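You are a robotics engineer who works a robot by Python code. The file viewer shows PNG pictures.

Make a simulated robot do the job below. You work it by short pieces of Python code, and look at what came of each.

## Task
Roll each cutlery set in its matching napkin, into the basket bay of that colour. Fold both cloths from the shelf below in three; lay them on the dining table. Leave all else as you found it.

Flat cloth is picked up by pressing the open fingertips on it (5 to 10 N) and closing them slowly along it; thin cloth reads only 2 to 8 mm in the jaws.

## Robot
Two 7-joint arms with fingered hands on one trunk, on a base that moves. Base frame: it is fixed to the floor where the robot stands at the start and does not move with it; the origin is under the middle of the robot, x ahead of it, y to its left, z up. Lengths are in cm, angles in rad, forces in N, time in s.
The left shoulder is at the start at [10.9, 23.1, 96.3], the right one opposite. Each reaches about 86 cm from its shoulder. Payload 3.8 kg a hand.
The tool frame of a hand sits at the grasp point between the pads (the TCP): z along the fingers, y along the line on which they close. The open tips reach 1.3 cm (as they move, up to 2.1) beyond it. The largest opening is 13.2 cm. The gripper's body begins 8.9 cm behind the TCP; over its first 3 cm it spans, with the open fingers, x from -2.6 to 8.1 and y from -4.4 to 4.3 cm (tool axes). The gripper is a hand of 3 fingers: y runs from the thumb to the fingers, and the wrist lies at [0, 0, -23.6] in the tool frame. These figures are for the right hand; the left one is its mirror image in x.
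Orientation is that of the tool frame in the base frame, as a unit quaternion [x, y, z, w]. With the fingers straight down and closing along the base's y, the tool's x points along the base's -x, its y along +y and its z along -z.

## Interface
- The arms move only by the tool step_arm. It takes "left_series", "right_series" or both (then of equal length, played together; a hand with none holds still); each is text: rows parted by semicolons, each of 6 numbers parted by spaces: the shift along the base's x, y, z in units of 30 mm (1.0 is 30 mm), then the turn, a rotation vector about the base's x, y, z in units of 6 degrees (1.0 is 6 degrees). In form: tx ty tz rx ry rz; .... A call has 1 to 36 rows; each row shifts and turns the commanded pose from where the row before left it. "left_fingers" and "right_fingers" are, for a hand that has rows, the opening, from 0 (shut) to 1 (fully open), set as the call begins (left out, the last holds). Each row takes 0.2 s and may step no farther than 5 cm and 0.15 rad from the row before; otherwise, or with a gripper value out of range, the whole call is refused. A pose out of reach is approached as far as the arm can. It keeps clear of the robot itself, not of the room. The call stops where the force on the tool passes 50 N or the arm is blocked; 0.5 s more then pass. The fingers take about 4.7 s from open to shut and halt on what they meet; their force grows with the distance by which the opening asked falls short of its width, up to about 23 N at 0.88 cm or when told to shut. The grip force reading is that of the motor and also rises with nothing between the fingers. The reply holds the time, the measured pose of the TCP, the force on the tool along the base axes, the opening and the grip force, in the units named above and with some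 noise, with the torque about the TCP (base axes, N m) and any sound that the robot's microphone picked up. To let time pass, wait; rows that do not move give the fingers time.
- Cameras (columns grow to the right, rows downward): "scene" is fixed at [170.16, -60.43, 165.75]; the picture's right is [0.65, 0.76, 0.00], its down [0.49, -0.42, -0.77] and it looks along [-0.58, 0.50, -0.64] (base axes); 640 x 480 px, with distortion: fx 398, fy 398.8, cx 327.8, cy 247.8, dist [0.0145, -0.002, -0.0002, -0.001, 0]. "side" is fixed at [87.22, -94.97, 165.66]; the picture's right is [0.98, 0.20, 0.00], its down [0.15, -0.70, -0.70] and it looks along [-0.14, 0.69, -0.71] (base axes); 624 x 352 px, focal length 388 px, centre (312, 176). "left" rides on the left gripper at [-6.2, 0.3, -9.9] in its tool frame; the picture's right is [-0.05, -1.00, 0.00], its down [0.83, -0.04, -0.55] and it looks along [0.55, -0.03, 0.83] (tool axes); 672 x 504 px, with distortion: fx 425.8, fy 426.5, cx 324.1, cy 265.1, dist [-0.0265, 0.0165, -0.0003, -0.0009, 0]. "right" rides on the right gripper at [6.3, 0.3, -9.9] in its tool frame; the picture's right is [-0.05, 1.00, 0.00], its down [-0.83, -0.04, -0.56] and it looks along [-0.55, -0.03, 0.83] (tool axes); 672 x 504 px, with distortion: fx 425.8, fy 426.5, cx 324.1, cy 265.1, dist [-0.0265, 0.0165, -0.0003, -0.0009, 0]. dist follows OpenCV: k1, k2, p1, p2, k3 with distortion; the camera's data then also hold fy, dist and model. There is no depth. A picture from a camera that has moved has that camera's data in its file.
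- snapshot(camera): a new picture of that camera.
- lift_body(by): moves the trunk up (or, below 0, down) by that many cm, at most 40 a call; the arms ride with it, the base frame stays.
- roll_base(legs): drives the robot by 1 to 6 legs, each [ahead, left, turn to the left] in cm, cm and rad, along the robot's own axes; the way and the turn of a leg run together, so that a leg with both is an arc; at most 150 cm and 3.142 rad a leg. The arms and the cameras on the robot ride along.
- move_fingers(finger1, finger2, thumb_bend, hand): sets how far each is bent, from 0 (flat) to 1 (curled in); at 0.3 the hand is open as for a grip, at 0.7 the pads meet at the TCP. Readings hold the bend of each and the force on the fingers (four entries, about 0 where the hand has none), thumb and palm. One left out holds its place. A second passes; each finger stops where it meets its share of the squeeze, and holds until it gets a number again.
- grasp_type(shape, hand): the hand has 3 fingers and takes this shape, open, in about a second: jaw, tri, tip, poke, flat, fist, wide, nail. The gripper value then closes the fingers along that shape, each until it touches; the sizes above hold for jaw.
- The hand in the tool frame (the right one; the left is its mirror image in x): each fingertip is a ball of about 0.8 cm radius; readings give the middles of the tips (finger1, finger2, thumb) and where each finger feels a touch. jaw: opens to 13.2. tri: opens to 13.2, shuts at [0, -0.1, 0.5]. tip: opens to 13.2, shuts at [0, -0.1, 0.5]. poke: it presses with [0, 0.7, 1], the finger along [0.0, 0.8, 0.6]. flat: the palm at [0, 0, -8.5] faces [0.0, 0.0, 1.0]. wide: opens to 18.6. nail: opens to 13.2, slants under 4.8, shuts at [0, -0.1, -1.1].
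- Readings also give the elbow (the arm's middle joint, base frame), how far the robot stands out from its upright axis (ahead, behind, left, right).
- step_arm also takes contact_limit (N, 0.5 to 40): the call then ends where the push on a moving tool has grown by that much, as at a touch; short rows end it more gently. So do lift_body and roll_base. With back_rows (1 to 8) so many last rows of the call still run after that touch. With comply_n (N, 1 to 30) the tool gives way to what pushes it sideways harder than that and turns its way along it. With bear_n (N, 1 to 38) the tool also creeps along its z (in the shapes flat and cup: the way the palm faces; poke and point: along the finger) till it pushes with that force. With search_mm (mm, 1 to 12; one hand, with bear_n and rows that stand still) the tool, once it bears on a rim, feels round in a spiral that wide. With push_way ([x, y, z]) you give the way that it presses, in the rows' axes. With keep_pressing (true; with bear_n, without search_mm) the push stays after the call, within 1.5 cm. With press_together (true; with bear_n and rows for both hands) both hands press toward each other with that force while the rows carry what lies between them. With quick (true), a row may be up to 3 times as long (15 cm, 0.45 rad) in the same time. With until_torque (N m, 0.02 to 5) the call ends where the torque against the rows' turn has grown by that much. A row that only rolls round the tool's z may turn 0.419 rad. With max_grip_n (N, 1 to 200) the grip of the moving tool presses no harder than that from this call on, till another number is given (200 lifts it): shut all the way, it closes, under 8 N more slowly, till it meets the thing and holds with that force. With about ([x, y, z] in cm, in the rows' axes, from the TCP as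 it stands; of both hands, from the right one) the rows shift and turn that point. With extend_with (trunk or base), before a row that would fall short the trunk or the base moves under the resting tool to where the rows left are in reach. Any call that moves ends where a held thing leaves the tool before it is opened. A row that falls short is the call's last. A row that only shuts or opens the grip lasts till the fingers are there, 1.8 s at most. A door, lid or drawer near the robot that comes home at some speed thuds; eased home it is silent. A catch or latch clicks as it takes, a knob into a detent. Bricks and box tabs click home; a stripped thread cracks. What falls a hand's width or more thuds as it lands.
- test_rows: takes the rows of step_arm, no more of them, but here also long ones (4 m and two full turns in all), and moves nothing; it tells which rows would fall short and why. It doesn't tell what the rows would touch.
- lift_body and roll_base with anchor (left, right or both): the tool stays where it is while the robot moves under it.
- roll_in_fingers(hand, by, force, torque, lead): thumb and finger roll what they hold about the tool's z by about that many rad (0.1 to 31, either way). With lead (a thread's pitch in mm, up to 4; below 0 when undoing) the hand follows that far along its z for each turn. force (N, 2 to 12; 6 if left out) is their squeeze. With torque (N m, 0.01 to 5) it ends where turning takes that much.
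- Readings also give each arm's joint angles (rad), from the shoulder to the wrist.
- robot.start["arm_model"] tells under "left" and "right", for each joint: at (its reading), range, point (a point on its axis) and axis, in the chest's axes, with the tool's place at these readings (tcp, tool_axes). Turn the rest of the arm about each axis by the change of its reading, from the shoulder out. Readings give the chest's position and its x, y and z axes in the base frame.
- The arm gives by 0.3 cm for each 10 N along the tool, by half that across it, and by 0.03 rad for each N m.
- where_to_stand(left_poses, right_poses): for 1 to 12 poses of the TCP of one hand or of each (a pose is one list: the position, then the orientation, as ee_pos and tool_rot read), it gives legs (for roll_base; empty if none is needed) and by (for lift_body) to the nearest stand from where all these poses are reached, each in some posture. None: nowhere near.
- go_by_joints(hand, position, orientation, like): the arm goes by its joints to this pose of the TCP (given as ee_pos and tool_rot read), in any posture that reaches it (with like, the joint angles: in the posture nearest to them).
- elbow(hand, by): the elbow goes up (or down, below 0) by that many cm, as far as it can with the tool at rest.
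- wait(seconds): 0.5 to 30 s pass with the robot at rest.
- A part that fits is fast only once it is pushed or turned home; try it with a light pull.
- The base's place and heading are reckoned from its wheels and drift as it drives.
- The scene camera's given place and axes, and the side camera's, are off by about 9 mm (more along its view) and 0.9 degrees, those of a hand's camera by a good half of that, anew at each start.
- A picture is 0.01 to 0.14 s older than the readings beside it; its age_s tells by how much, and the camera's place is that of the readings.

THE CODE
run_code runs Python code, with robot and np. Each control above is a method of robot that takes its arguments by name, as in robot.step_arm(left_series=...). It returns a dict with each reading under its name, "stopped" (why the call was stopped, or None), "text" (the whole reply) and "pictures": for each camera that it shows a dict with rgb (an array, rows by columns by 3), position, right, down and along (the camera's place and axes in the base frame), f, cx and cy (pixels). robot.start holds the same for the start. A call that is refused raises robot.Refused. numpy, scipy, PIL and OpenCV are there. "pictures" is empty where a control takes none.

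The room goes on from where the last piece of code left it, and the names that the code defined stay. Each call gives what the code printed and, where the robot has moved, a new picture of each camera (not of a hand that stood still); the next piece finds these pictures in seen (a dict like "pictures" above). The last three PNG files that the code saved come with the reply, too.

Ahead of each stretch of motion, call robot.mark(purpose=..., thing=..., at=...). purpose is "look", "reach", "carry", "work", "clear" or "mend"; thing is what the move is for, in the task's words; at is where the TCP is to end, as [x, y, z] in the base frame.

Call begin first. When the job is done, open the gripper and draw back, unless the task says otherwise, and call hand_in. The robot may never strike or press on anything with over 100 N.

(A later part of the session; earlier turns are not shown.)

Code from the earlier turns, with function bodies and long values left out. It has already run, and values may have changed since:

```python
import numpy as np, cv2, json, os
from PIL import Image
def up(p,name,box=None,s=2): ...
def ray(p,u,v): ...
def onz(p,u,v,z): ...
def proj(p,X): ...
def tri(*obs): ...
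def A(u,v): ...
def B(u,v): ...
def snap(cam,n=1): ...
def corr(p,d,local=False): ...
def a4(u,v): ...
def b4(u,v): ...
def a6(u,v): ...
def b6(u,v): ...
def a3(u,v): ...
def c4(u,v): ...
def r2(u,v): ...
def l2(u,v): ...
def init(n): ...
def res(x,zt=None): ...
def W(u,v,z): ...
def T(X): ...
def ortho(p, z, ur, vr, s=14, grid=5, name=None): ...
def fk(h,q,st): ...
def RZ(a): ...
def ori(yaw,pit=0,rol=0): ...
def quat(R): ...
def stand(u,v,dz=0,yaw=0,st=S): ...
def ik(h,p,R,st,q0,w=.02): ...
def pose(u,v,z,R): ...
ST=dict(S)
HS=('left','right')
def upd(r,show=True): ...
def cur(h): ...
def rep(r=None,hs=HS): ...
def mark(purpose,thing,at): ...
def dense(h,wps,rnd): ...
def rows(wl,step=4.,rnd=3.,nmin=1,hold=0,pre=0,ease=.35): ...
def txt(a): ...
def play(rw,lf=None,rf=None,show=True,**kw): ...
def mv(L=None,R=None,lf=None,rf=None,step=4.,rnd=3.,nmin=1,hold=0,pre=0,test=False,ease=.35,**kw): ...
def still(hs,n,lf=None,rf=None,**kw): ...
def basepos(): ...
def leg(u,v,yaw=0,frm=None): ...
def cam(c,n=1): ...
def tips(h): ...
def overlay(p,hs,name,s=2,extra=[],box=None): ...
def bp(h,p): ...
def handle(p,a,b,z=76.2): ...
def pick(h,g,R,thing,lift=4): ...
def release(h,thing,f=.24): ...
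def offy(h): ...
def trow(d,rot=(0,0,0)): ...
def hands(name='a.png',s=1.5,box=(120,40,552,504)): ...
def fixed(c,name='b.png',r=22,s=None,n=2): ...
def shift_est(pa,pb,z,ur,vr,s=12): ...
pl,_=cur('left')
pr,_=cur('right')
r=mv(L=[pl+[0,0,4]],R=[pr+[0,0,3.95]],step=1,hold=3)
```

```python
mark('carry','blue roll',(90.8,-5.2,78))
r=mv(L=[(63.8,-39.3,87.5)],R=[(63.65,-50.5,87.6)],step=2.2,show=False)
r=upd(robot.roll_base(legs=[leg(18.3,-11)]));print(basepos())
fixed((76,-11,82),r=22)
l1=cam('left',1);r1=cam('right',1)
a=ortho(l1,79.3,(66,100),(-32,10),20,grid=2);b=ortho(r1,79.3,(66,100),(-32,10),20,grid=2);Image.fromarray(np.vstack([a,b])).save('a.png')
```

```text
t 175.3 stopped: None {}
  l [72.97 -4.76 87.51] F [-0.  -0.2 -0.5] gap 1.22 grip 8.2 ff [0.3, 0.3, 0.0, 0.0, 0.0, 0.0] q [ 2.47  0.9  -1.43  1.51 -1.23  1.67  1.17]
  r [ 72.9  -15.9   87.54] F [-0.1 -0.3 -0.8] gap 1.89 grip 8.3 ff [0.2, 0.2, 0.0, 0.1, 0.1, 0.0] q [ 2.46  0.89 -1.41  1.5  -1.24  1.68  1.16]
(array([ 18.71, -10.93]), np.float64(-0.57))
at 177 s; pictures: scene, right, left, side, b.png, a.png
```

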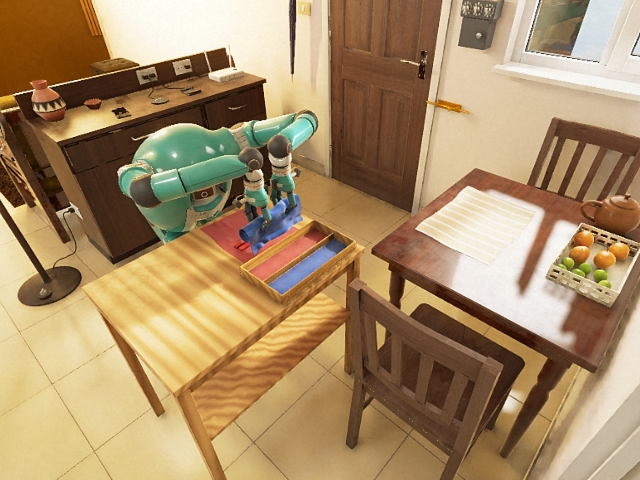

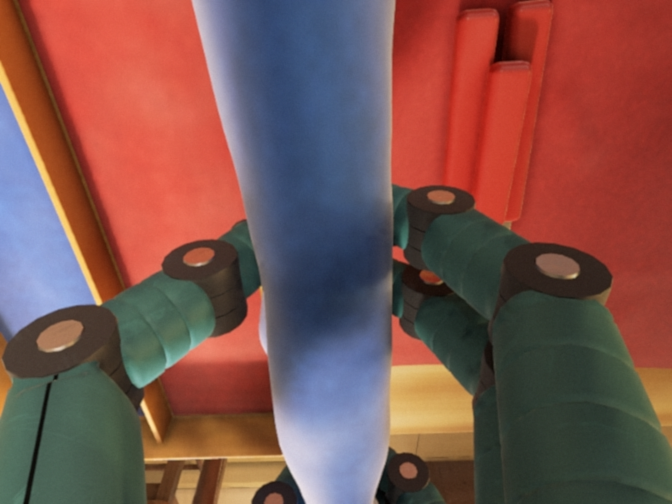

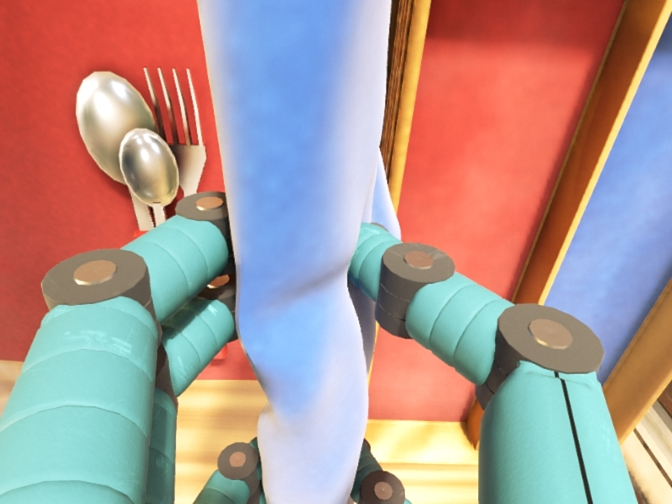

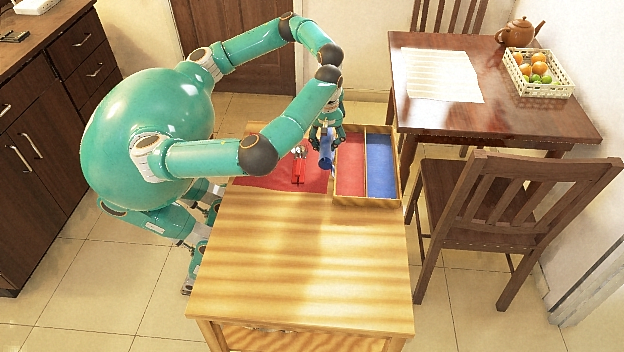

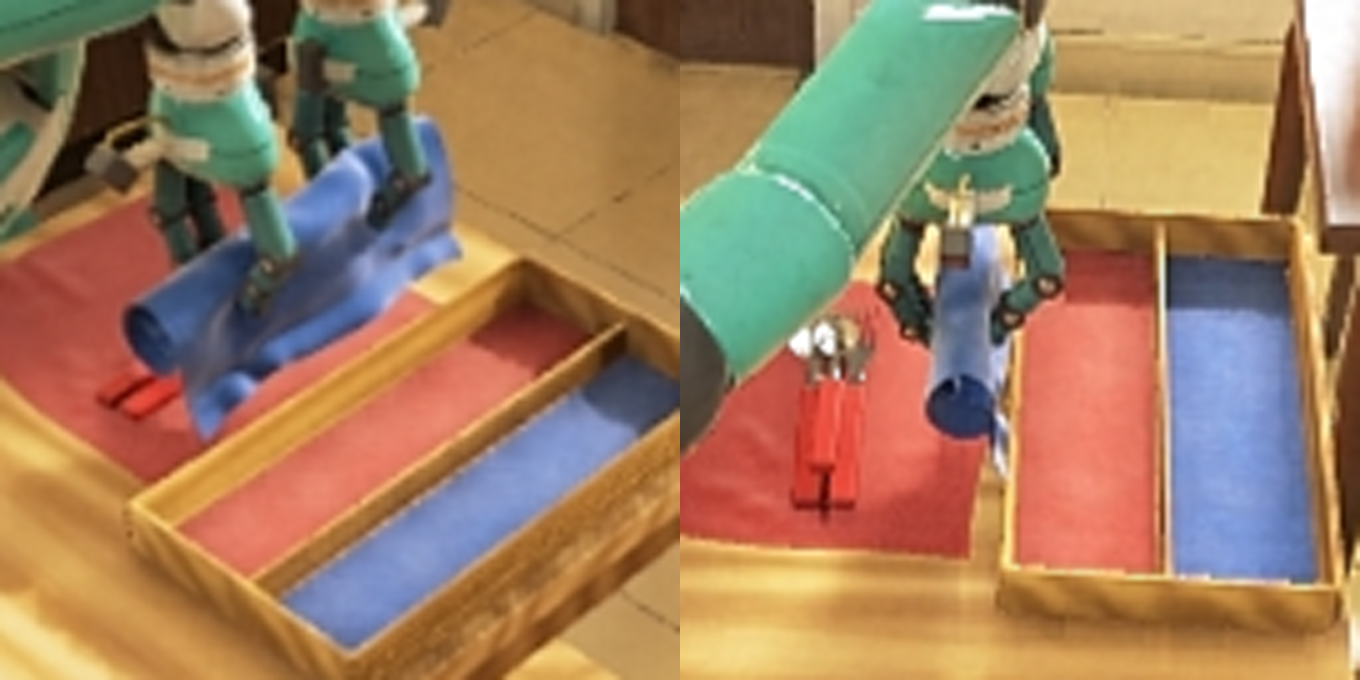

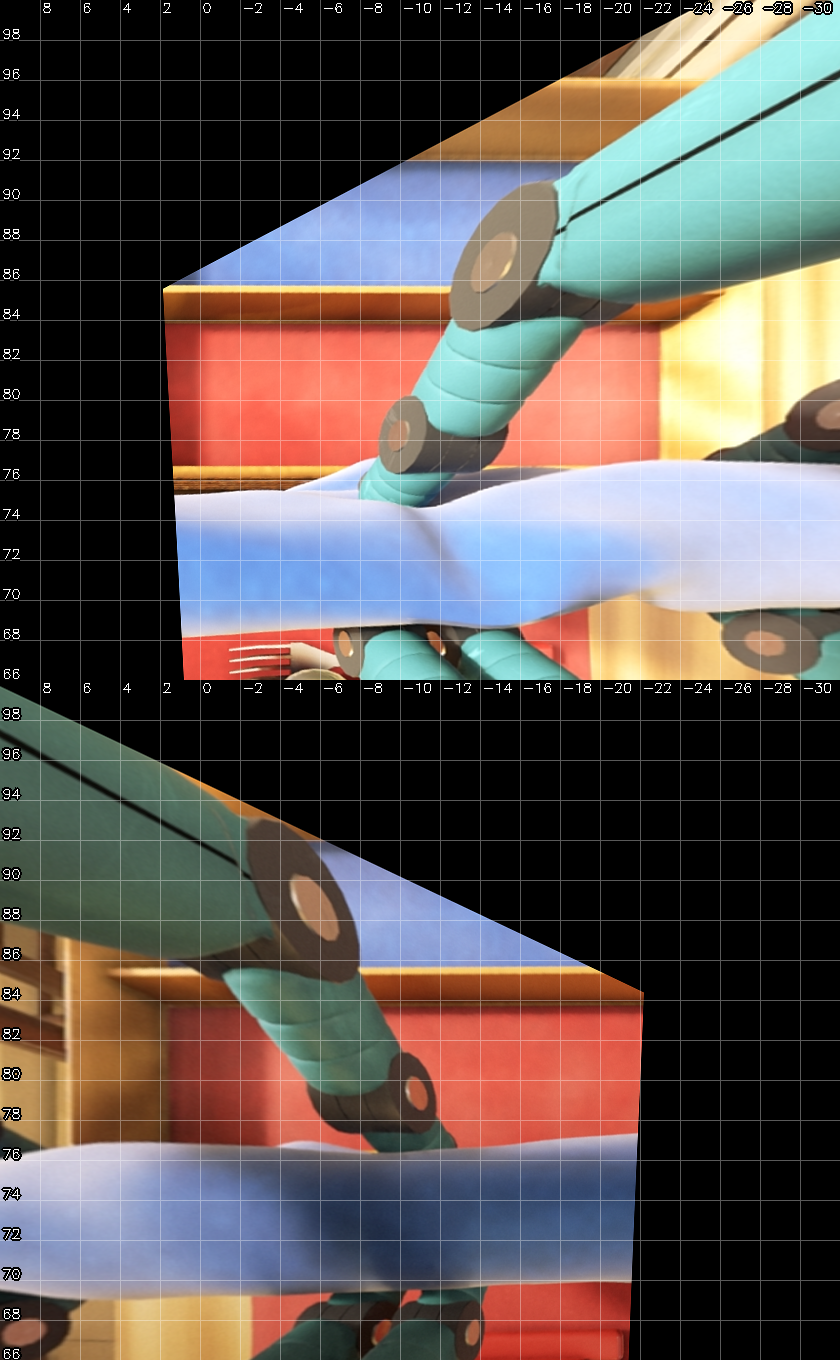

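```python
mark('carry','blue roll',(91.3,-5.2,78))
path=[((81,83.5),6),((86.5,81.7),11),((91.5,81.2),14),((91.4,79.6),15)]
def two(path,vl,vr,dz=.1,du=-.1): return dict(L=[((u,vl,z),ori(0,p)) for (u,z),p in path],R=[((u+du,vr,z+dz),ori(0,p)) for (u,z),p in path])
mv(**two(path,-5.1,-16.25),step=1.8,rnd=1.5,test=True)
r=mv(**two(path,-5.1,-16.25),step=1.8,rnd=1.5)
fixed((88,-11,80),r=20)
```

```text
17 every row is in reach
left fingertips at the last pose, as now bent (base frame): [[90.7, 5.5, 78.9], [90.9, 3.2, 78.8], [93.2, 4.6, 79.6]]
right fingertips at the last pose, as now bent (base frame): [[92.1, -7.9, 78.9], [91.8, -5.6, 78.9], [95.0, -6.4, 79.9]]
t 181.6 stopped: None {}
  l [91.39 -5.09 79.64] F [-0.  -0.3 -0.2] gap 1.22 grip 7.8 ff [0.3, 0.3, 0.1, 0.0, 0.0, 0.0] q [ 2.33  0.6  -1.51  0.85 -1.53  1.4   0.76]
  r [ 91.3  -16.21  79.74] F [-0.6 -0.1  0.1] gap 1.86 grip 8.0 ff [0.5, 0.3, 0.0, 0.1, 0.1, 0.0] q [ 2.32  0.62 -1.48  0.87 -1.55  1.4   0.76]
at 182 s; pictures: scene, right, left, side, b.png
```

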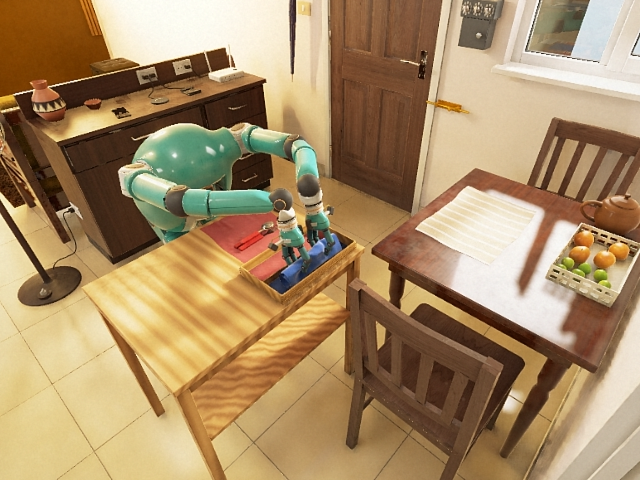

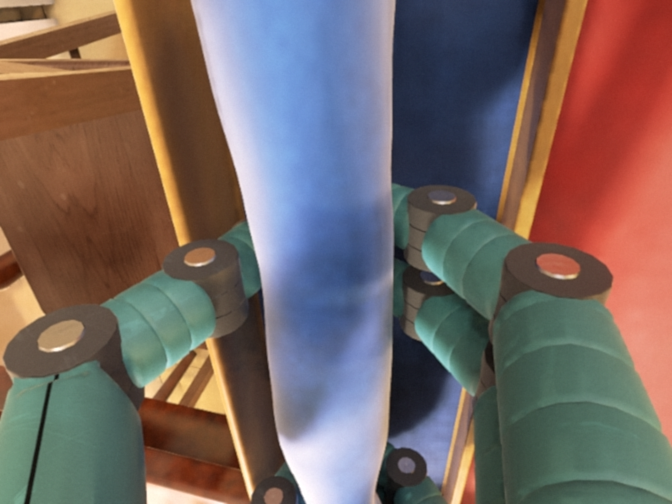

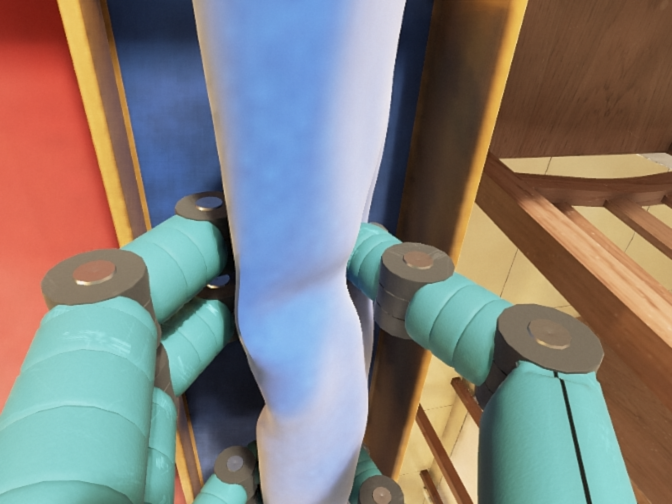

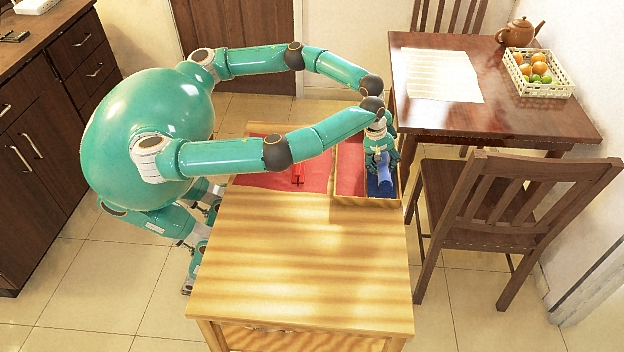

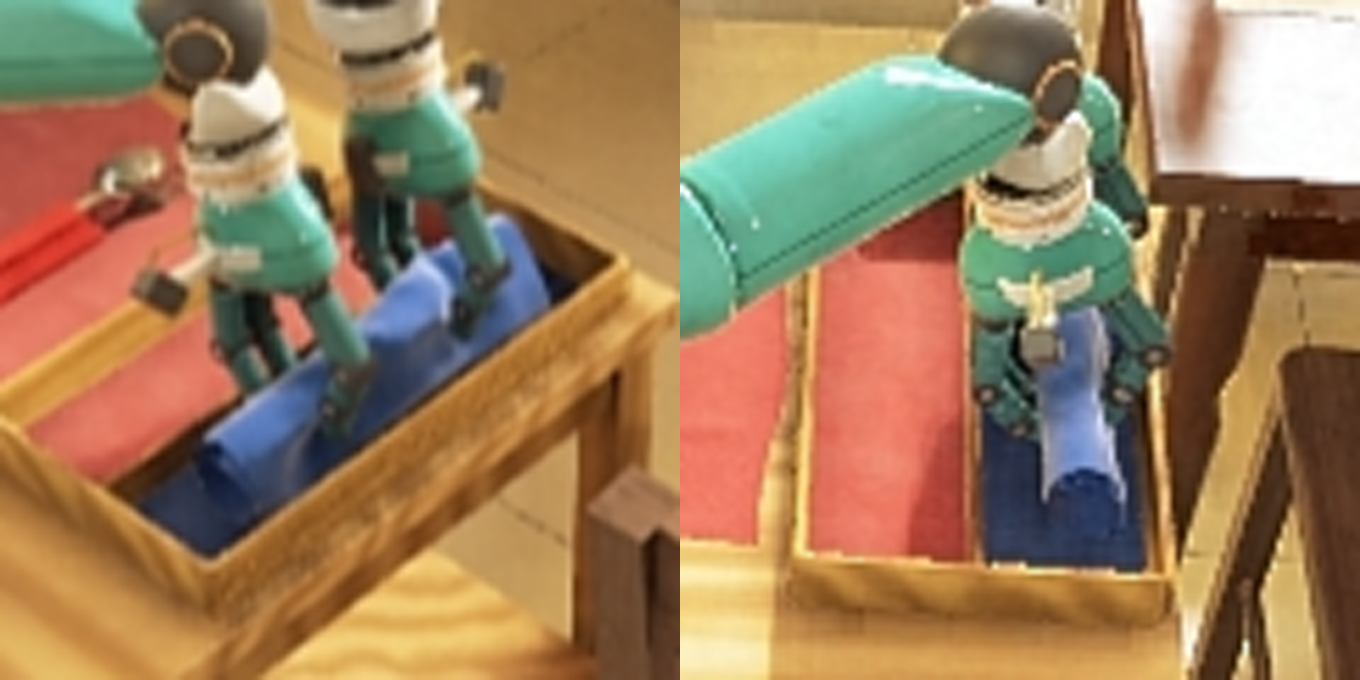

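```python
r=play({h:np.array([trow((0,0,-.3))]*6) for h in HS},contact_limit=2.)
mark('clear','blue roll',(88,-5,87))
a=np.array([trow((0,0,.05)),trow((0,0,.1)),trow((0,0,.15)),trow((0,0,.2)),trow((0,0,.25)),trow((0,0,.25)),trow((0,0,.3))])
r=play({'left':a,'right':a},lf=.35,rf=.35)
hands('a.png',box=(100,0,572,504),s=1.4)
pl,_=cur('left');pr,_=cur('right')
r=mv(L=[pl+[-1.3,0,5]],R=[pr+[-1.3,0,5]],step=1.3)
fixed((88,-11,80),r=20)
```

```text
t 183.2 stopped: stopped in row 6 (left hand): the force on the tool changed by as much as was asked; the commanded pose now lies on the row's line, as far along as the tool got {}
  l [91.41 -5.1  78.52] F [-0.  -0.1  1.1] gap 1.14 grip 8.0 ff [0.0, 0.2, 0.1, 0.1, 0.1, 0.1] q [ 2.31  0.6  -1.51  0.86 -1.54  1.38  0.77]
  r [ 91.33 -16.18  78.68] F [-0.4  0.1 -0.7] gap 1.74 grip 8.2 ff [0.1, 0.2, 0.0, 0.0, 0.0, 0.1] q [ 2.3   0.62 -1.49  0.88 -1.55  1.39  0.76]
t 186.9 stopped: None {}
  l [91.39 -5.07 79.85] F [-0.5  0.2  0.1] gap 6.34 grip 8.6 ff [0.1, 0.0, 0.0, 0.0, 0.4, 0.0] q [ 2.33  0.6  -1.5   0.84 -1.53  1.41  0.76]
  r [ 91.25 -16.18  79.99] F [-0.3 -0.4  1. ] gap 6.26 grip 8.2 ff [0.0, 0.2, 0.1, 0.0, 0.8, 0.0] q [ 2.32  0.62 -1.48  0.86 -1.54  1.42  0.75]
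t 189.1 stopped: None {}
  l [90.05 -5.1  84.78] F [0.  0.1 0.1] gap 4.53 grip 0.0 ff [0.1, 0.0, 0.1, 0.0, 0.0, 0.1] q [ 2.4   0.64 -1.48  0.89 -1.51  1.49  0.78]
  r [ 89.94 -16.23  84.96] F [-0.3 -0.8  0.3] gap 4.66 grip 0.0 ff [0.1, 0.0, 0.0, 0.0, 0.1, 0.0] q [ 2.4   0.66 -1.46  0.91 -1.52  1.49  0.77]
at 189 s; pictures: scene, right, left, side, a.png, b.png
```

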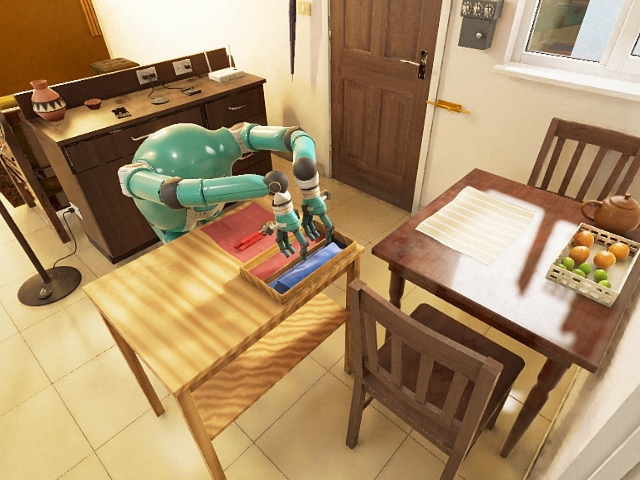

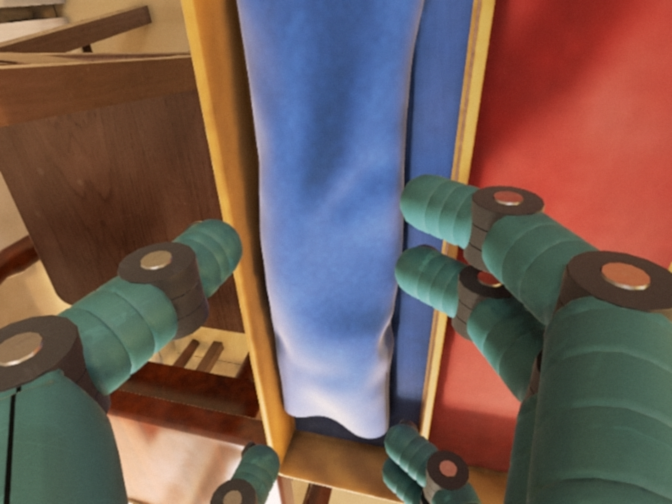

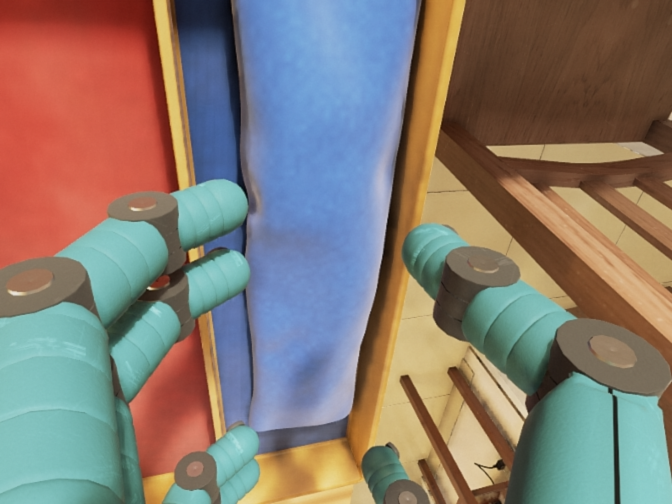

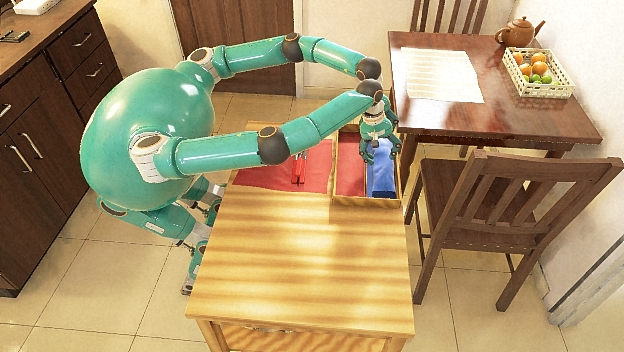

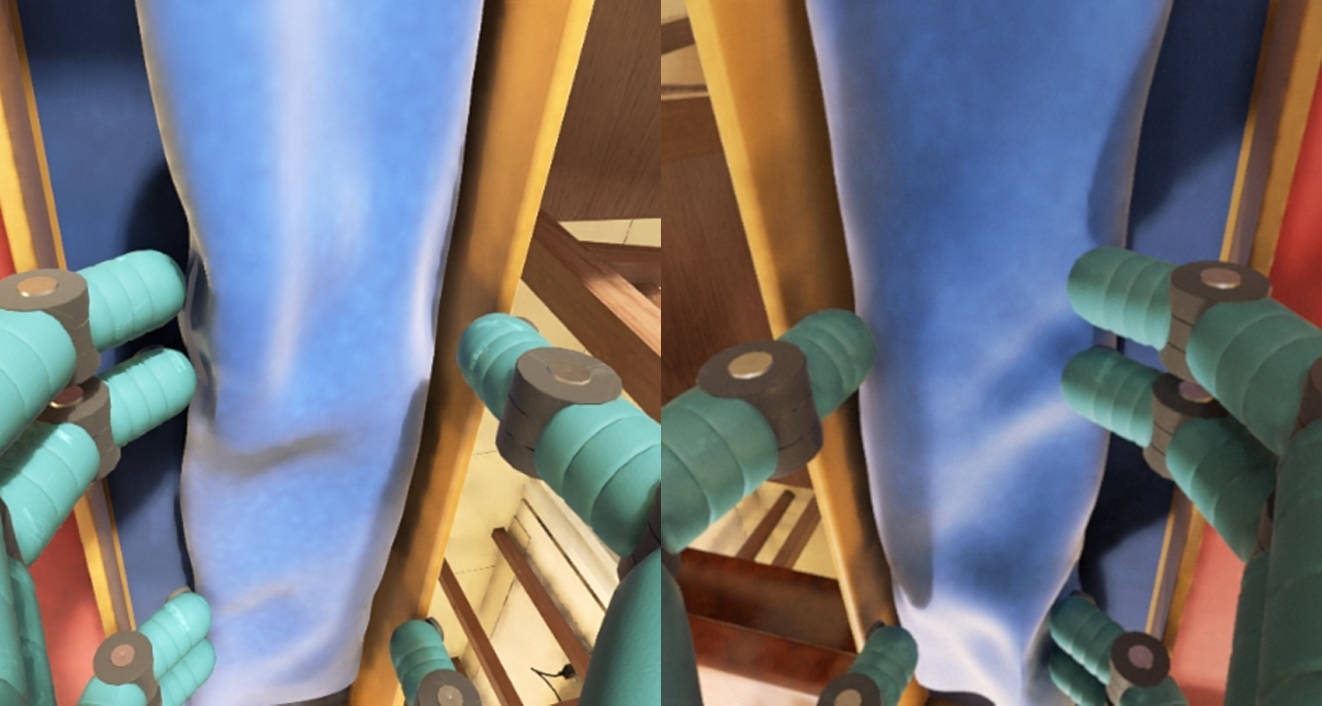

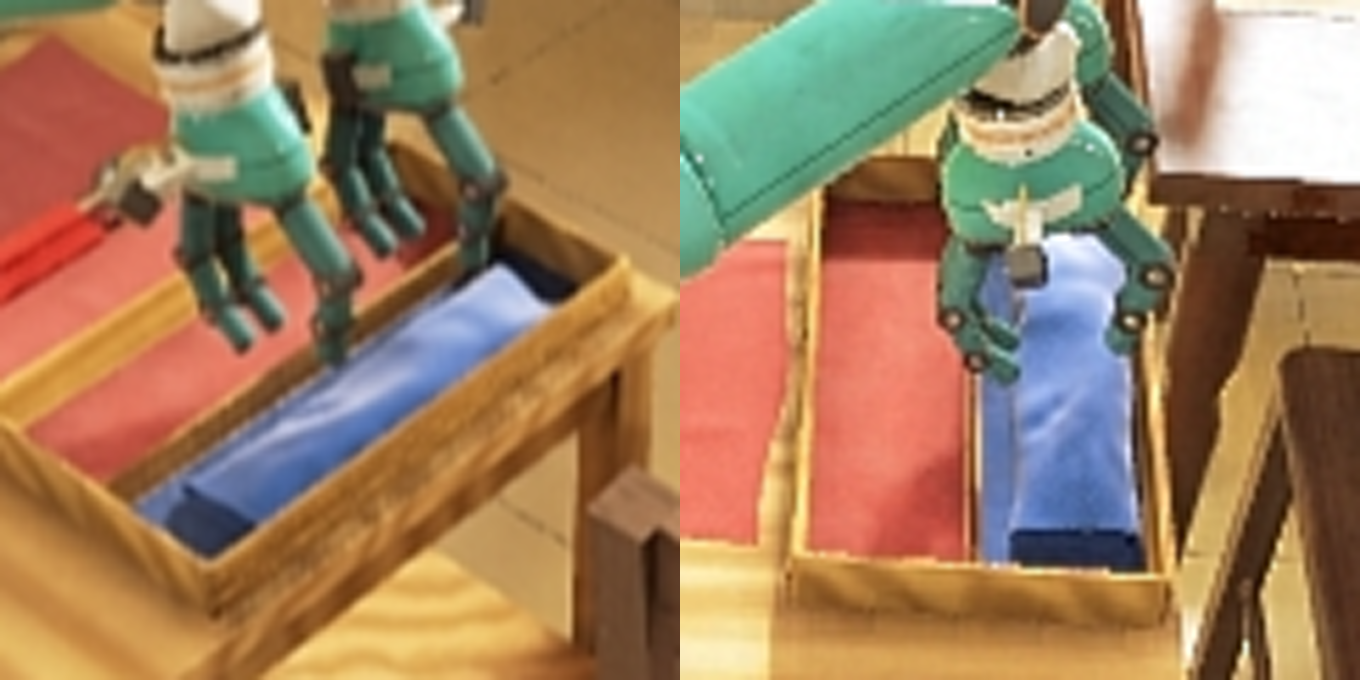

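```python
mark('reach','red napkin',(71.3,-4.3,81.5))
r=mv(L=[((80,-4.6,86),ori(0,5)),((71.3,-4.3,82),ori(0))],R=[((80,-17.5,86),ori(0,5)),((71.2,-18.5,82),ori(0))],lf=.13,rf=.13,step=3.2,max_grip_n=200)
l1=cam('left',1);r1=cam('right',1)
a=ortho(l1,75.45,(58,78),(-26,4),34,grid=2);b=ortho(r1,75.45,(58,78),(-26,4),34,grid=2);Image.fromarray(np.vstack([a,b])).save('a.png')
fixed((88,-16,78),r=14,n=4)
for h in HS:print(ST[h+'_fingertips'])
```

```text
t 191.4 stopped: None {}
  l [71.33 -4.22 82.01] F [0.2 0.2 0.2] gap 1.65 grip 0.1 ff [0.1, 0.1, 0.0, 0.0, 0.0, 0.1] q [ 2.37  0.94 -1.43  1.66 -1.3   1.58  1.25]
  r [ 71.26 -18.51  81.95] F [-0.1 -0.3 -0.1] gap 1.68 grip 0.0 ff [0.0, 0.1, 0.1, 0.1, 0.0, 0.0] q [ 2.35  0.99 -1.41  1.69 -1.31  1.59  1.22]
[[-1.26, 1.55, 0.48], [1.16, 1.63, 0.53], [-0.04, -1.75, 0.41]]
[[1.19, 1.64, 0.5], [-1.15, 1.64, 0.48], [-0.01, -1.7, 0.37]]
at 191 s; pictures: scene, right, left, side, a.png, b.png
```

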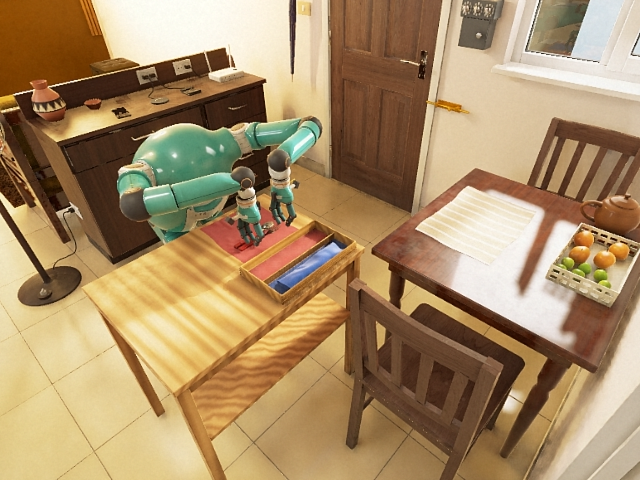

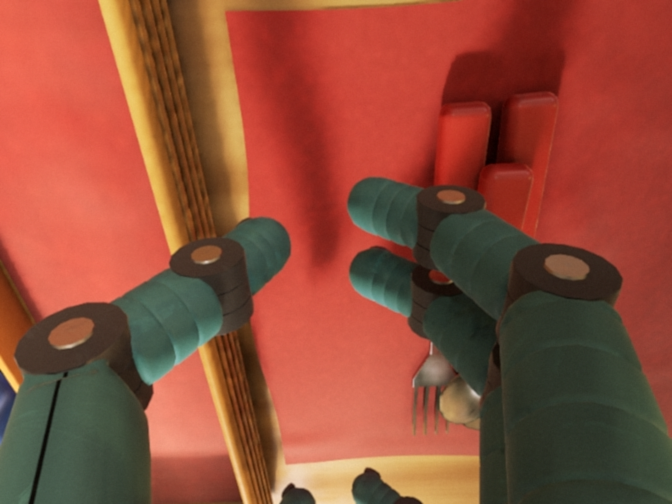

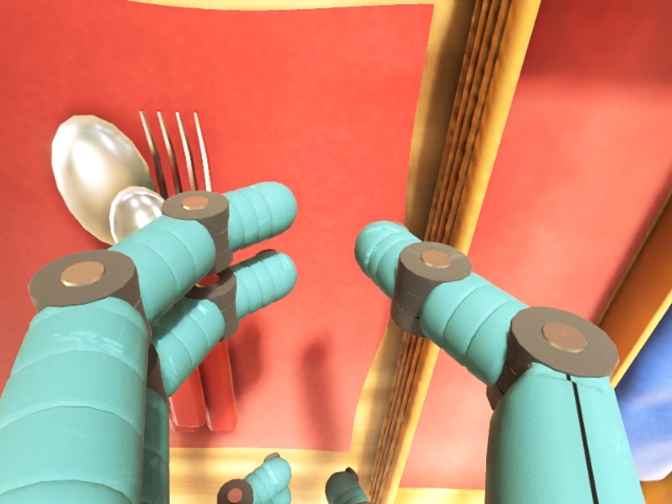

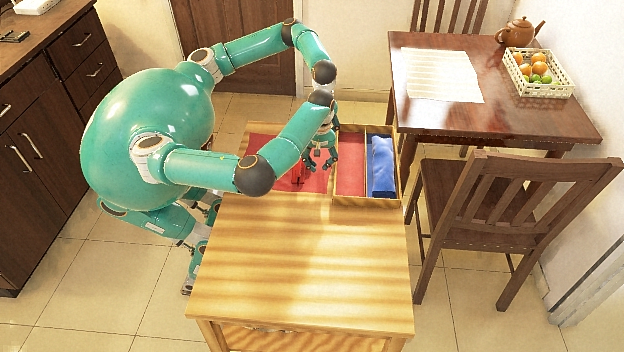

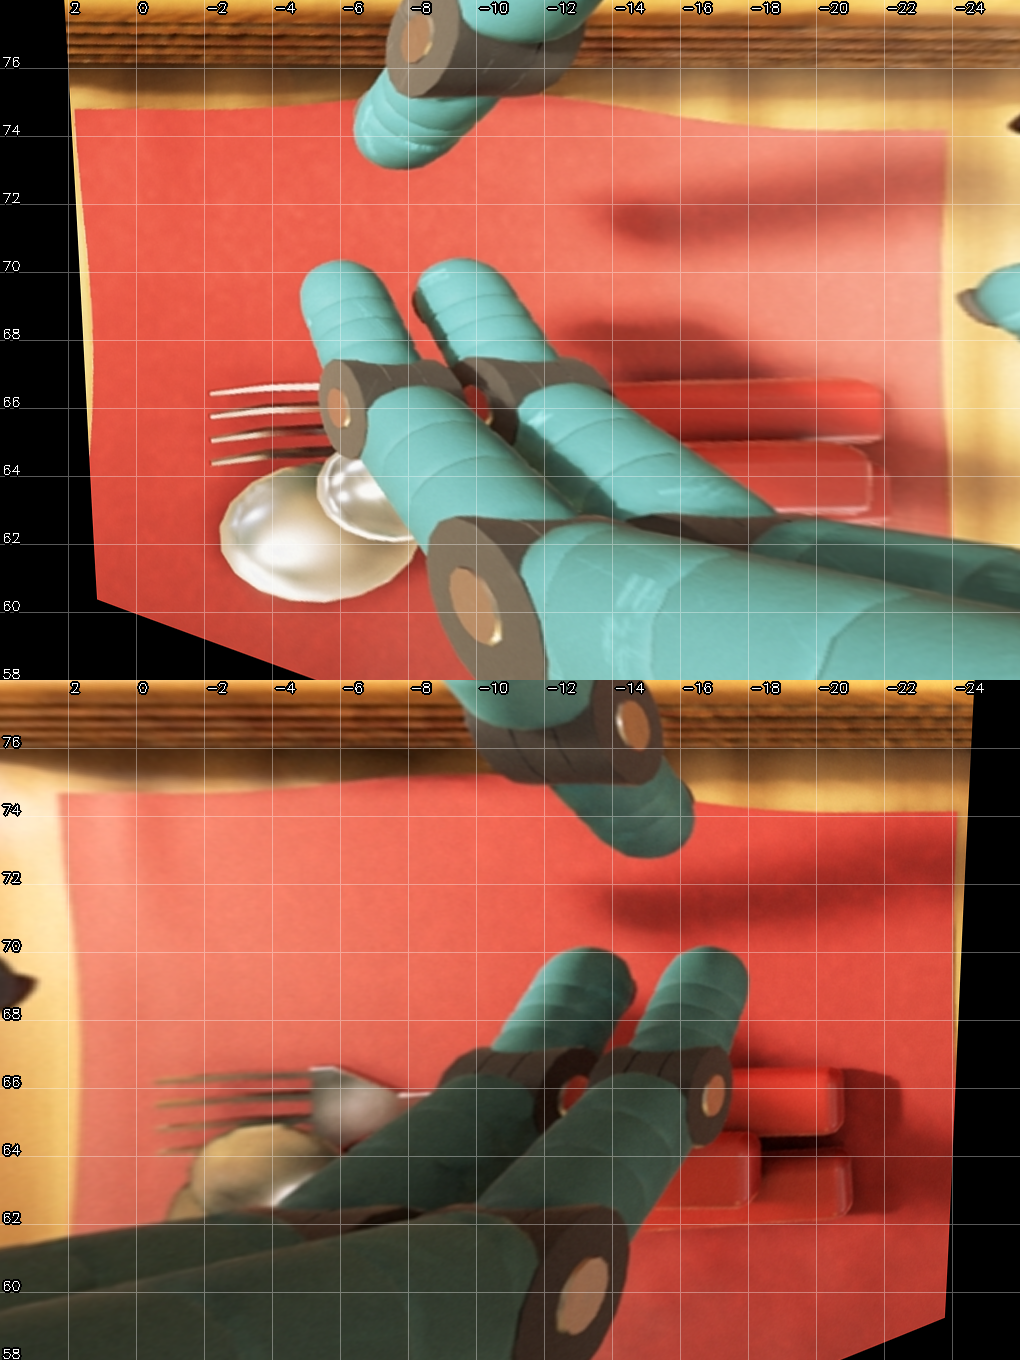

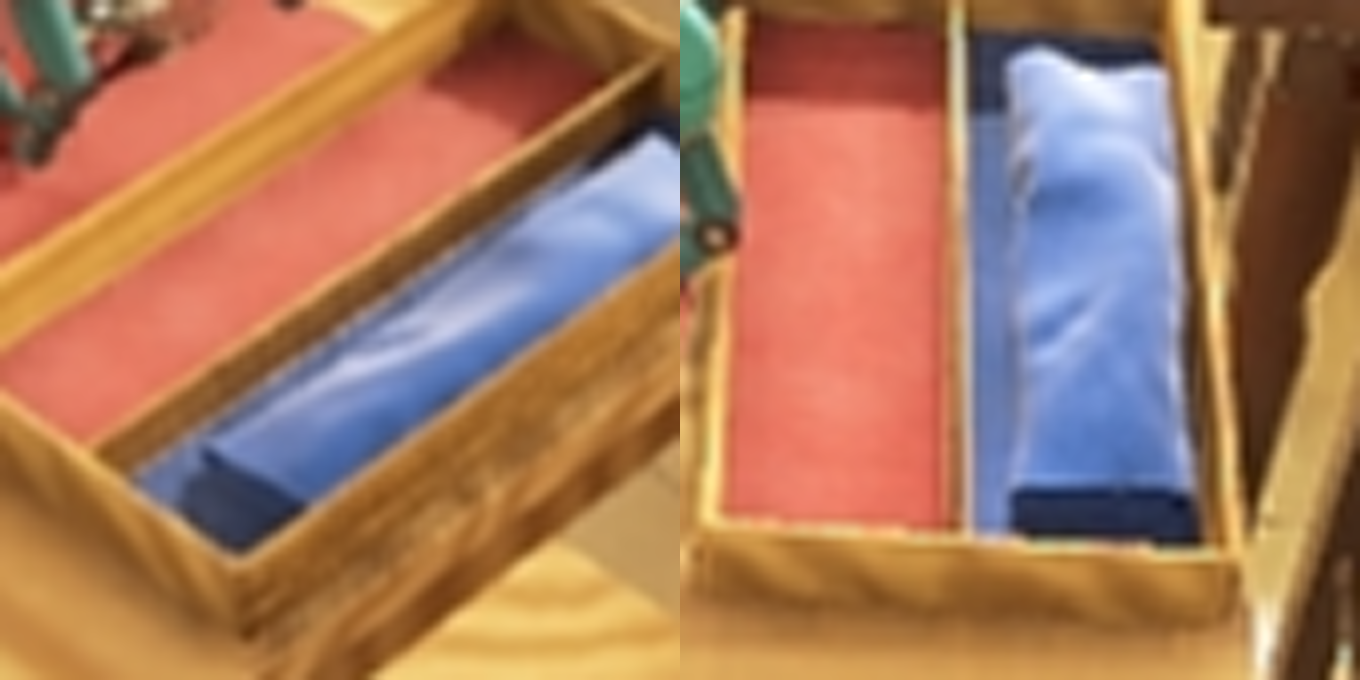

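```python
mark('work','red napkin',(69.2,-4.3,77.2))
r=mv(L=[(71.3,-4.3,77.35)],R=[(71.25,-18.5,77.5)],step=2,show=False)
r=still(HS,3,bear_n=3.5)
a=np.array([trow((-.42,0,0))]*5)
r=play({'left':a,'right':a},bear_n=3.5)
pl,_=cur('left');pr,_=cur('right')
r=mv(L=[pl+[.3,0,.9],(71.1,-4.3,78.0)],R=[pr+[.3,0,.9],(70.5,-18.5,78.1)],step=1.2,rnd=.5,lf=.16,rf=.16)
l1=cam('left',1);r1=cam('right',1)
a=ortho(l1,75.45,(58,78),(-26,4),34,grid=2);b=ortho(r1,75.45,(58,78),(-26,4),34,grid=2);Image.fromarray(np.vstack([a,b])).save('a.png')
```

```text
t 193.6 stopped: None {}
  l [71.28 -4.35 77.09] F [0.1 0.4 2.9] gap 1.66 grip 0.1 ff [0.0, 0.1, 0.0, 0.0, 0.0, 0.0] q [ 2.29  0.93 -1.46  1.7  -1.37  1.5   1.27]
  r [ 71.24 -18.47  77.29] F [-0.3 -0.7  3.5] gap 1.71 grip 0.1 ff [0.1, 0.1, 0.1, 0.0, 0.7, 0.1] q [ 2.27  0.98 -1.44  1.73 -1.38  1.52  1.24]
t 195.1 stopped: None {}
  l [69.26 -4.42 77.07] F [1.9 0.1 5. ] gap 1.74 grip 0.0 ff [0.0, 0.0, 0.0, 0.0, 0.1, 0.0] q [ 2.29  0.95 -1.45  1.78 -1.37  1.49  1.34]
  r [ 69.15 -18.48  77.34] F [ 1.1 -0.   3.8] gap 1.68 grip 0.0 ff [0.1, 0.0, 0.0, 0.1, 0.0, 0.0] q [ 2.27  1.01 -1.43  1.82 -1.38  1.51  1.3 ]
t 196.4 stopped: None {}
  l [71.02 -4.34 77.84] F [0.  0.  0.1] gap 2.13 grip 0.1 ff [0.0, 0.1, 0.1, 0.0, 0.0, 0.0] q [ 2.3   0.93 -1.44  1.7  -1.36  1.52  1.27]
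  r [ 70.39 -18.5   77.91] F [-0.8 -0.5 -0.1] gap 2.34 grip 0.1 ff [0.0, 0.1, 0.0, 0.0, 0.1, 0.1] q [ 2.28  1.   -1.42  1.76 -1.37  1.53  1.26]
at 196 s; pictures: scene, right, left, side, a.png
```

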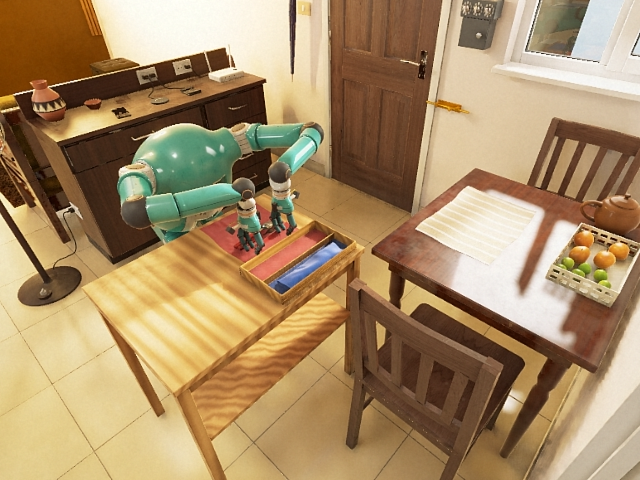

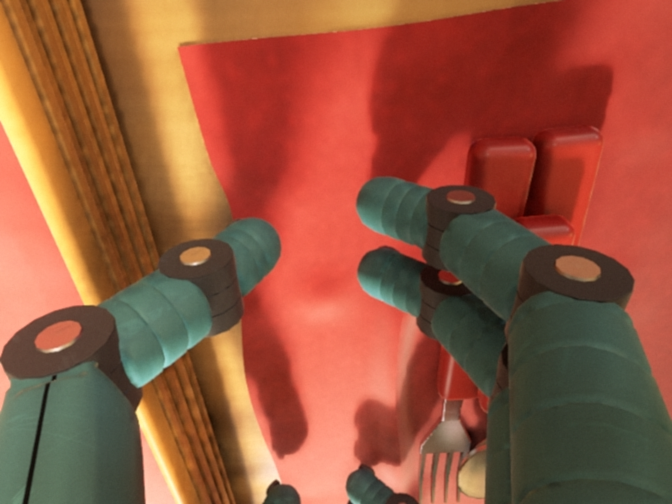

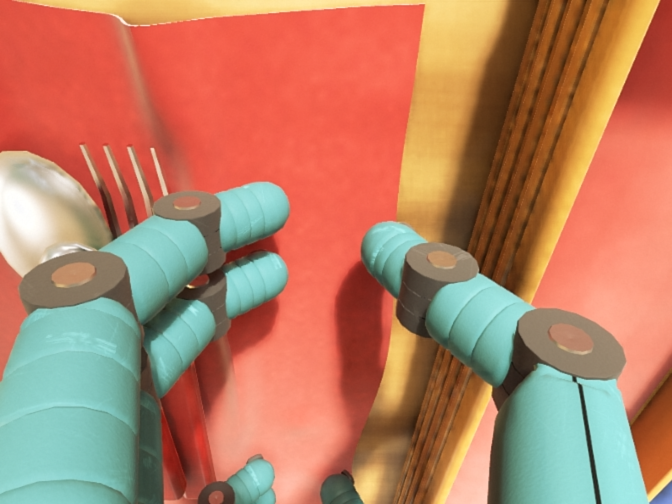

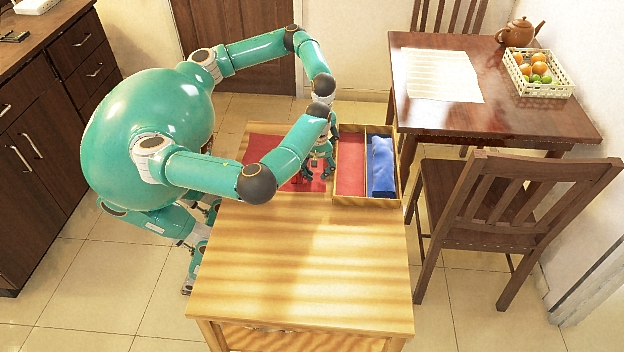

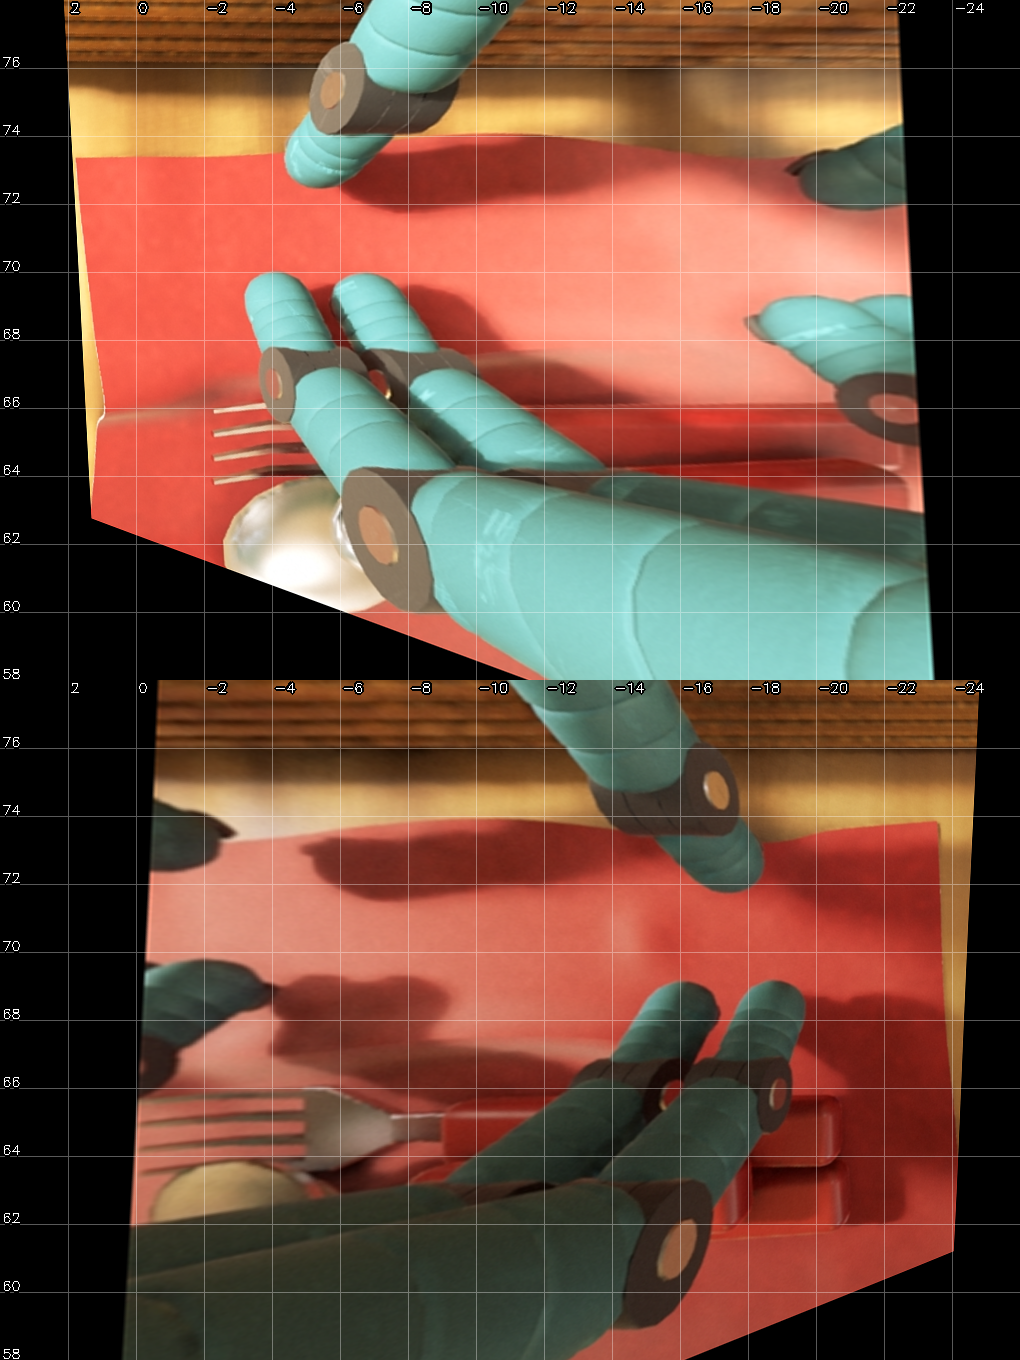

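```python
mark('work','red napkin',(69.6,-4.3,77.1))
r=mv(L=[(71.25,-4.3,77.25)],R=[(71.1,-18.5,77.45)],step=.6,show=False)
r=still(HS,4,bear_n=6)
a=np.array([trow((-.38,0,0))]*4+[np.zeros(6)]*3)
r=play({'left':a,'right':a},lf=0,rf=0,bear_n=6)
mark('work','red napkin',(63,-4.5,80.8))
r=mv(L=[(69.2,-4.4,78.6),(67,-4.5,80.6),(63,-4.5,80.8)],R=[(69.1,-18.4,78.8),(66.9,-18.3,80.8),(62.9,-18.3,81.0)],step=1.1,rnd=1.5)
fixed((64,-11,78),r=20)
```

```text
t 198.1 stopped: None {}
  l [71.2  -4.26 77.04] F [-2.   0.3  5.2] gap 2.21 grip 0.0 ff [0.1, 0.0, 0.0, 0.1, 2.3, 0.1] q [ 2.28  0.93 -1.45  1.7  -1.38  1.5   1.27]
  r [ 71.17 -18.45  77.26] F [-0.2 -0.4  5.9] gap 2.08 grip 0.1 ff [0.0, 0.0, 0.0, 0.0, 0.7, 0.1] q [ 2.26  0.98 -1.43  1.74 -1.39  1.52  1.24]
t 200.0 stopped: None {}
  l [69.76 -4.32 77.13] F [-0.5 -2.8  6.1] gap 0.0 grip 22.8 ff [0.1, 0.0, 0.1, 0.0, 0.0, 0.1] q [ 2.28  0.95 -1.44  1.77 -1.38  1.5   1.32]
  r [ 69.68 -18.43  77.34] F [1.3 2.1 5.7] gap 0.0 grip 22.6 ff [0.0, 0.0, 0.1, 0.0, 3.3, 0.1] q [ 2.26  1.   -1.42  1.8  -1.38  1.52  1.29]
t 202.9 stopped: None {}
  l [63.01 -4.36 80.5 ] F [0.2 0.3 0. ] gap 0.0 grip 3.1 ff [0.1, 0.1, 0.0, 0.1, 0.0, 0.0] q [ 2.34  1.01 -1.38  2.   -1.3   1.54  1.51]
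  r [ 62.82 -18.37  80.69] F [-0.  -0.2 -0.4] gap 0.0 grip 22.8 ff [0.0, 0.1, 0.0, 0.1, 0.1, 0.0] q [ 2.32  1.07 -1.36  2.04 -1.3   1.56  1.48]
at 203 s; pictures: scene, right, left, side, b.png
```

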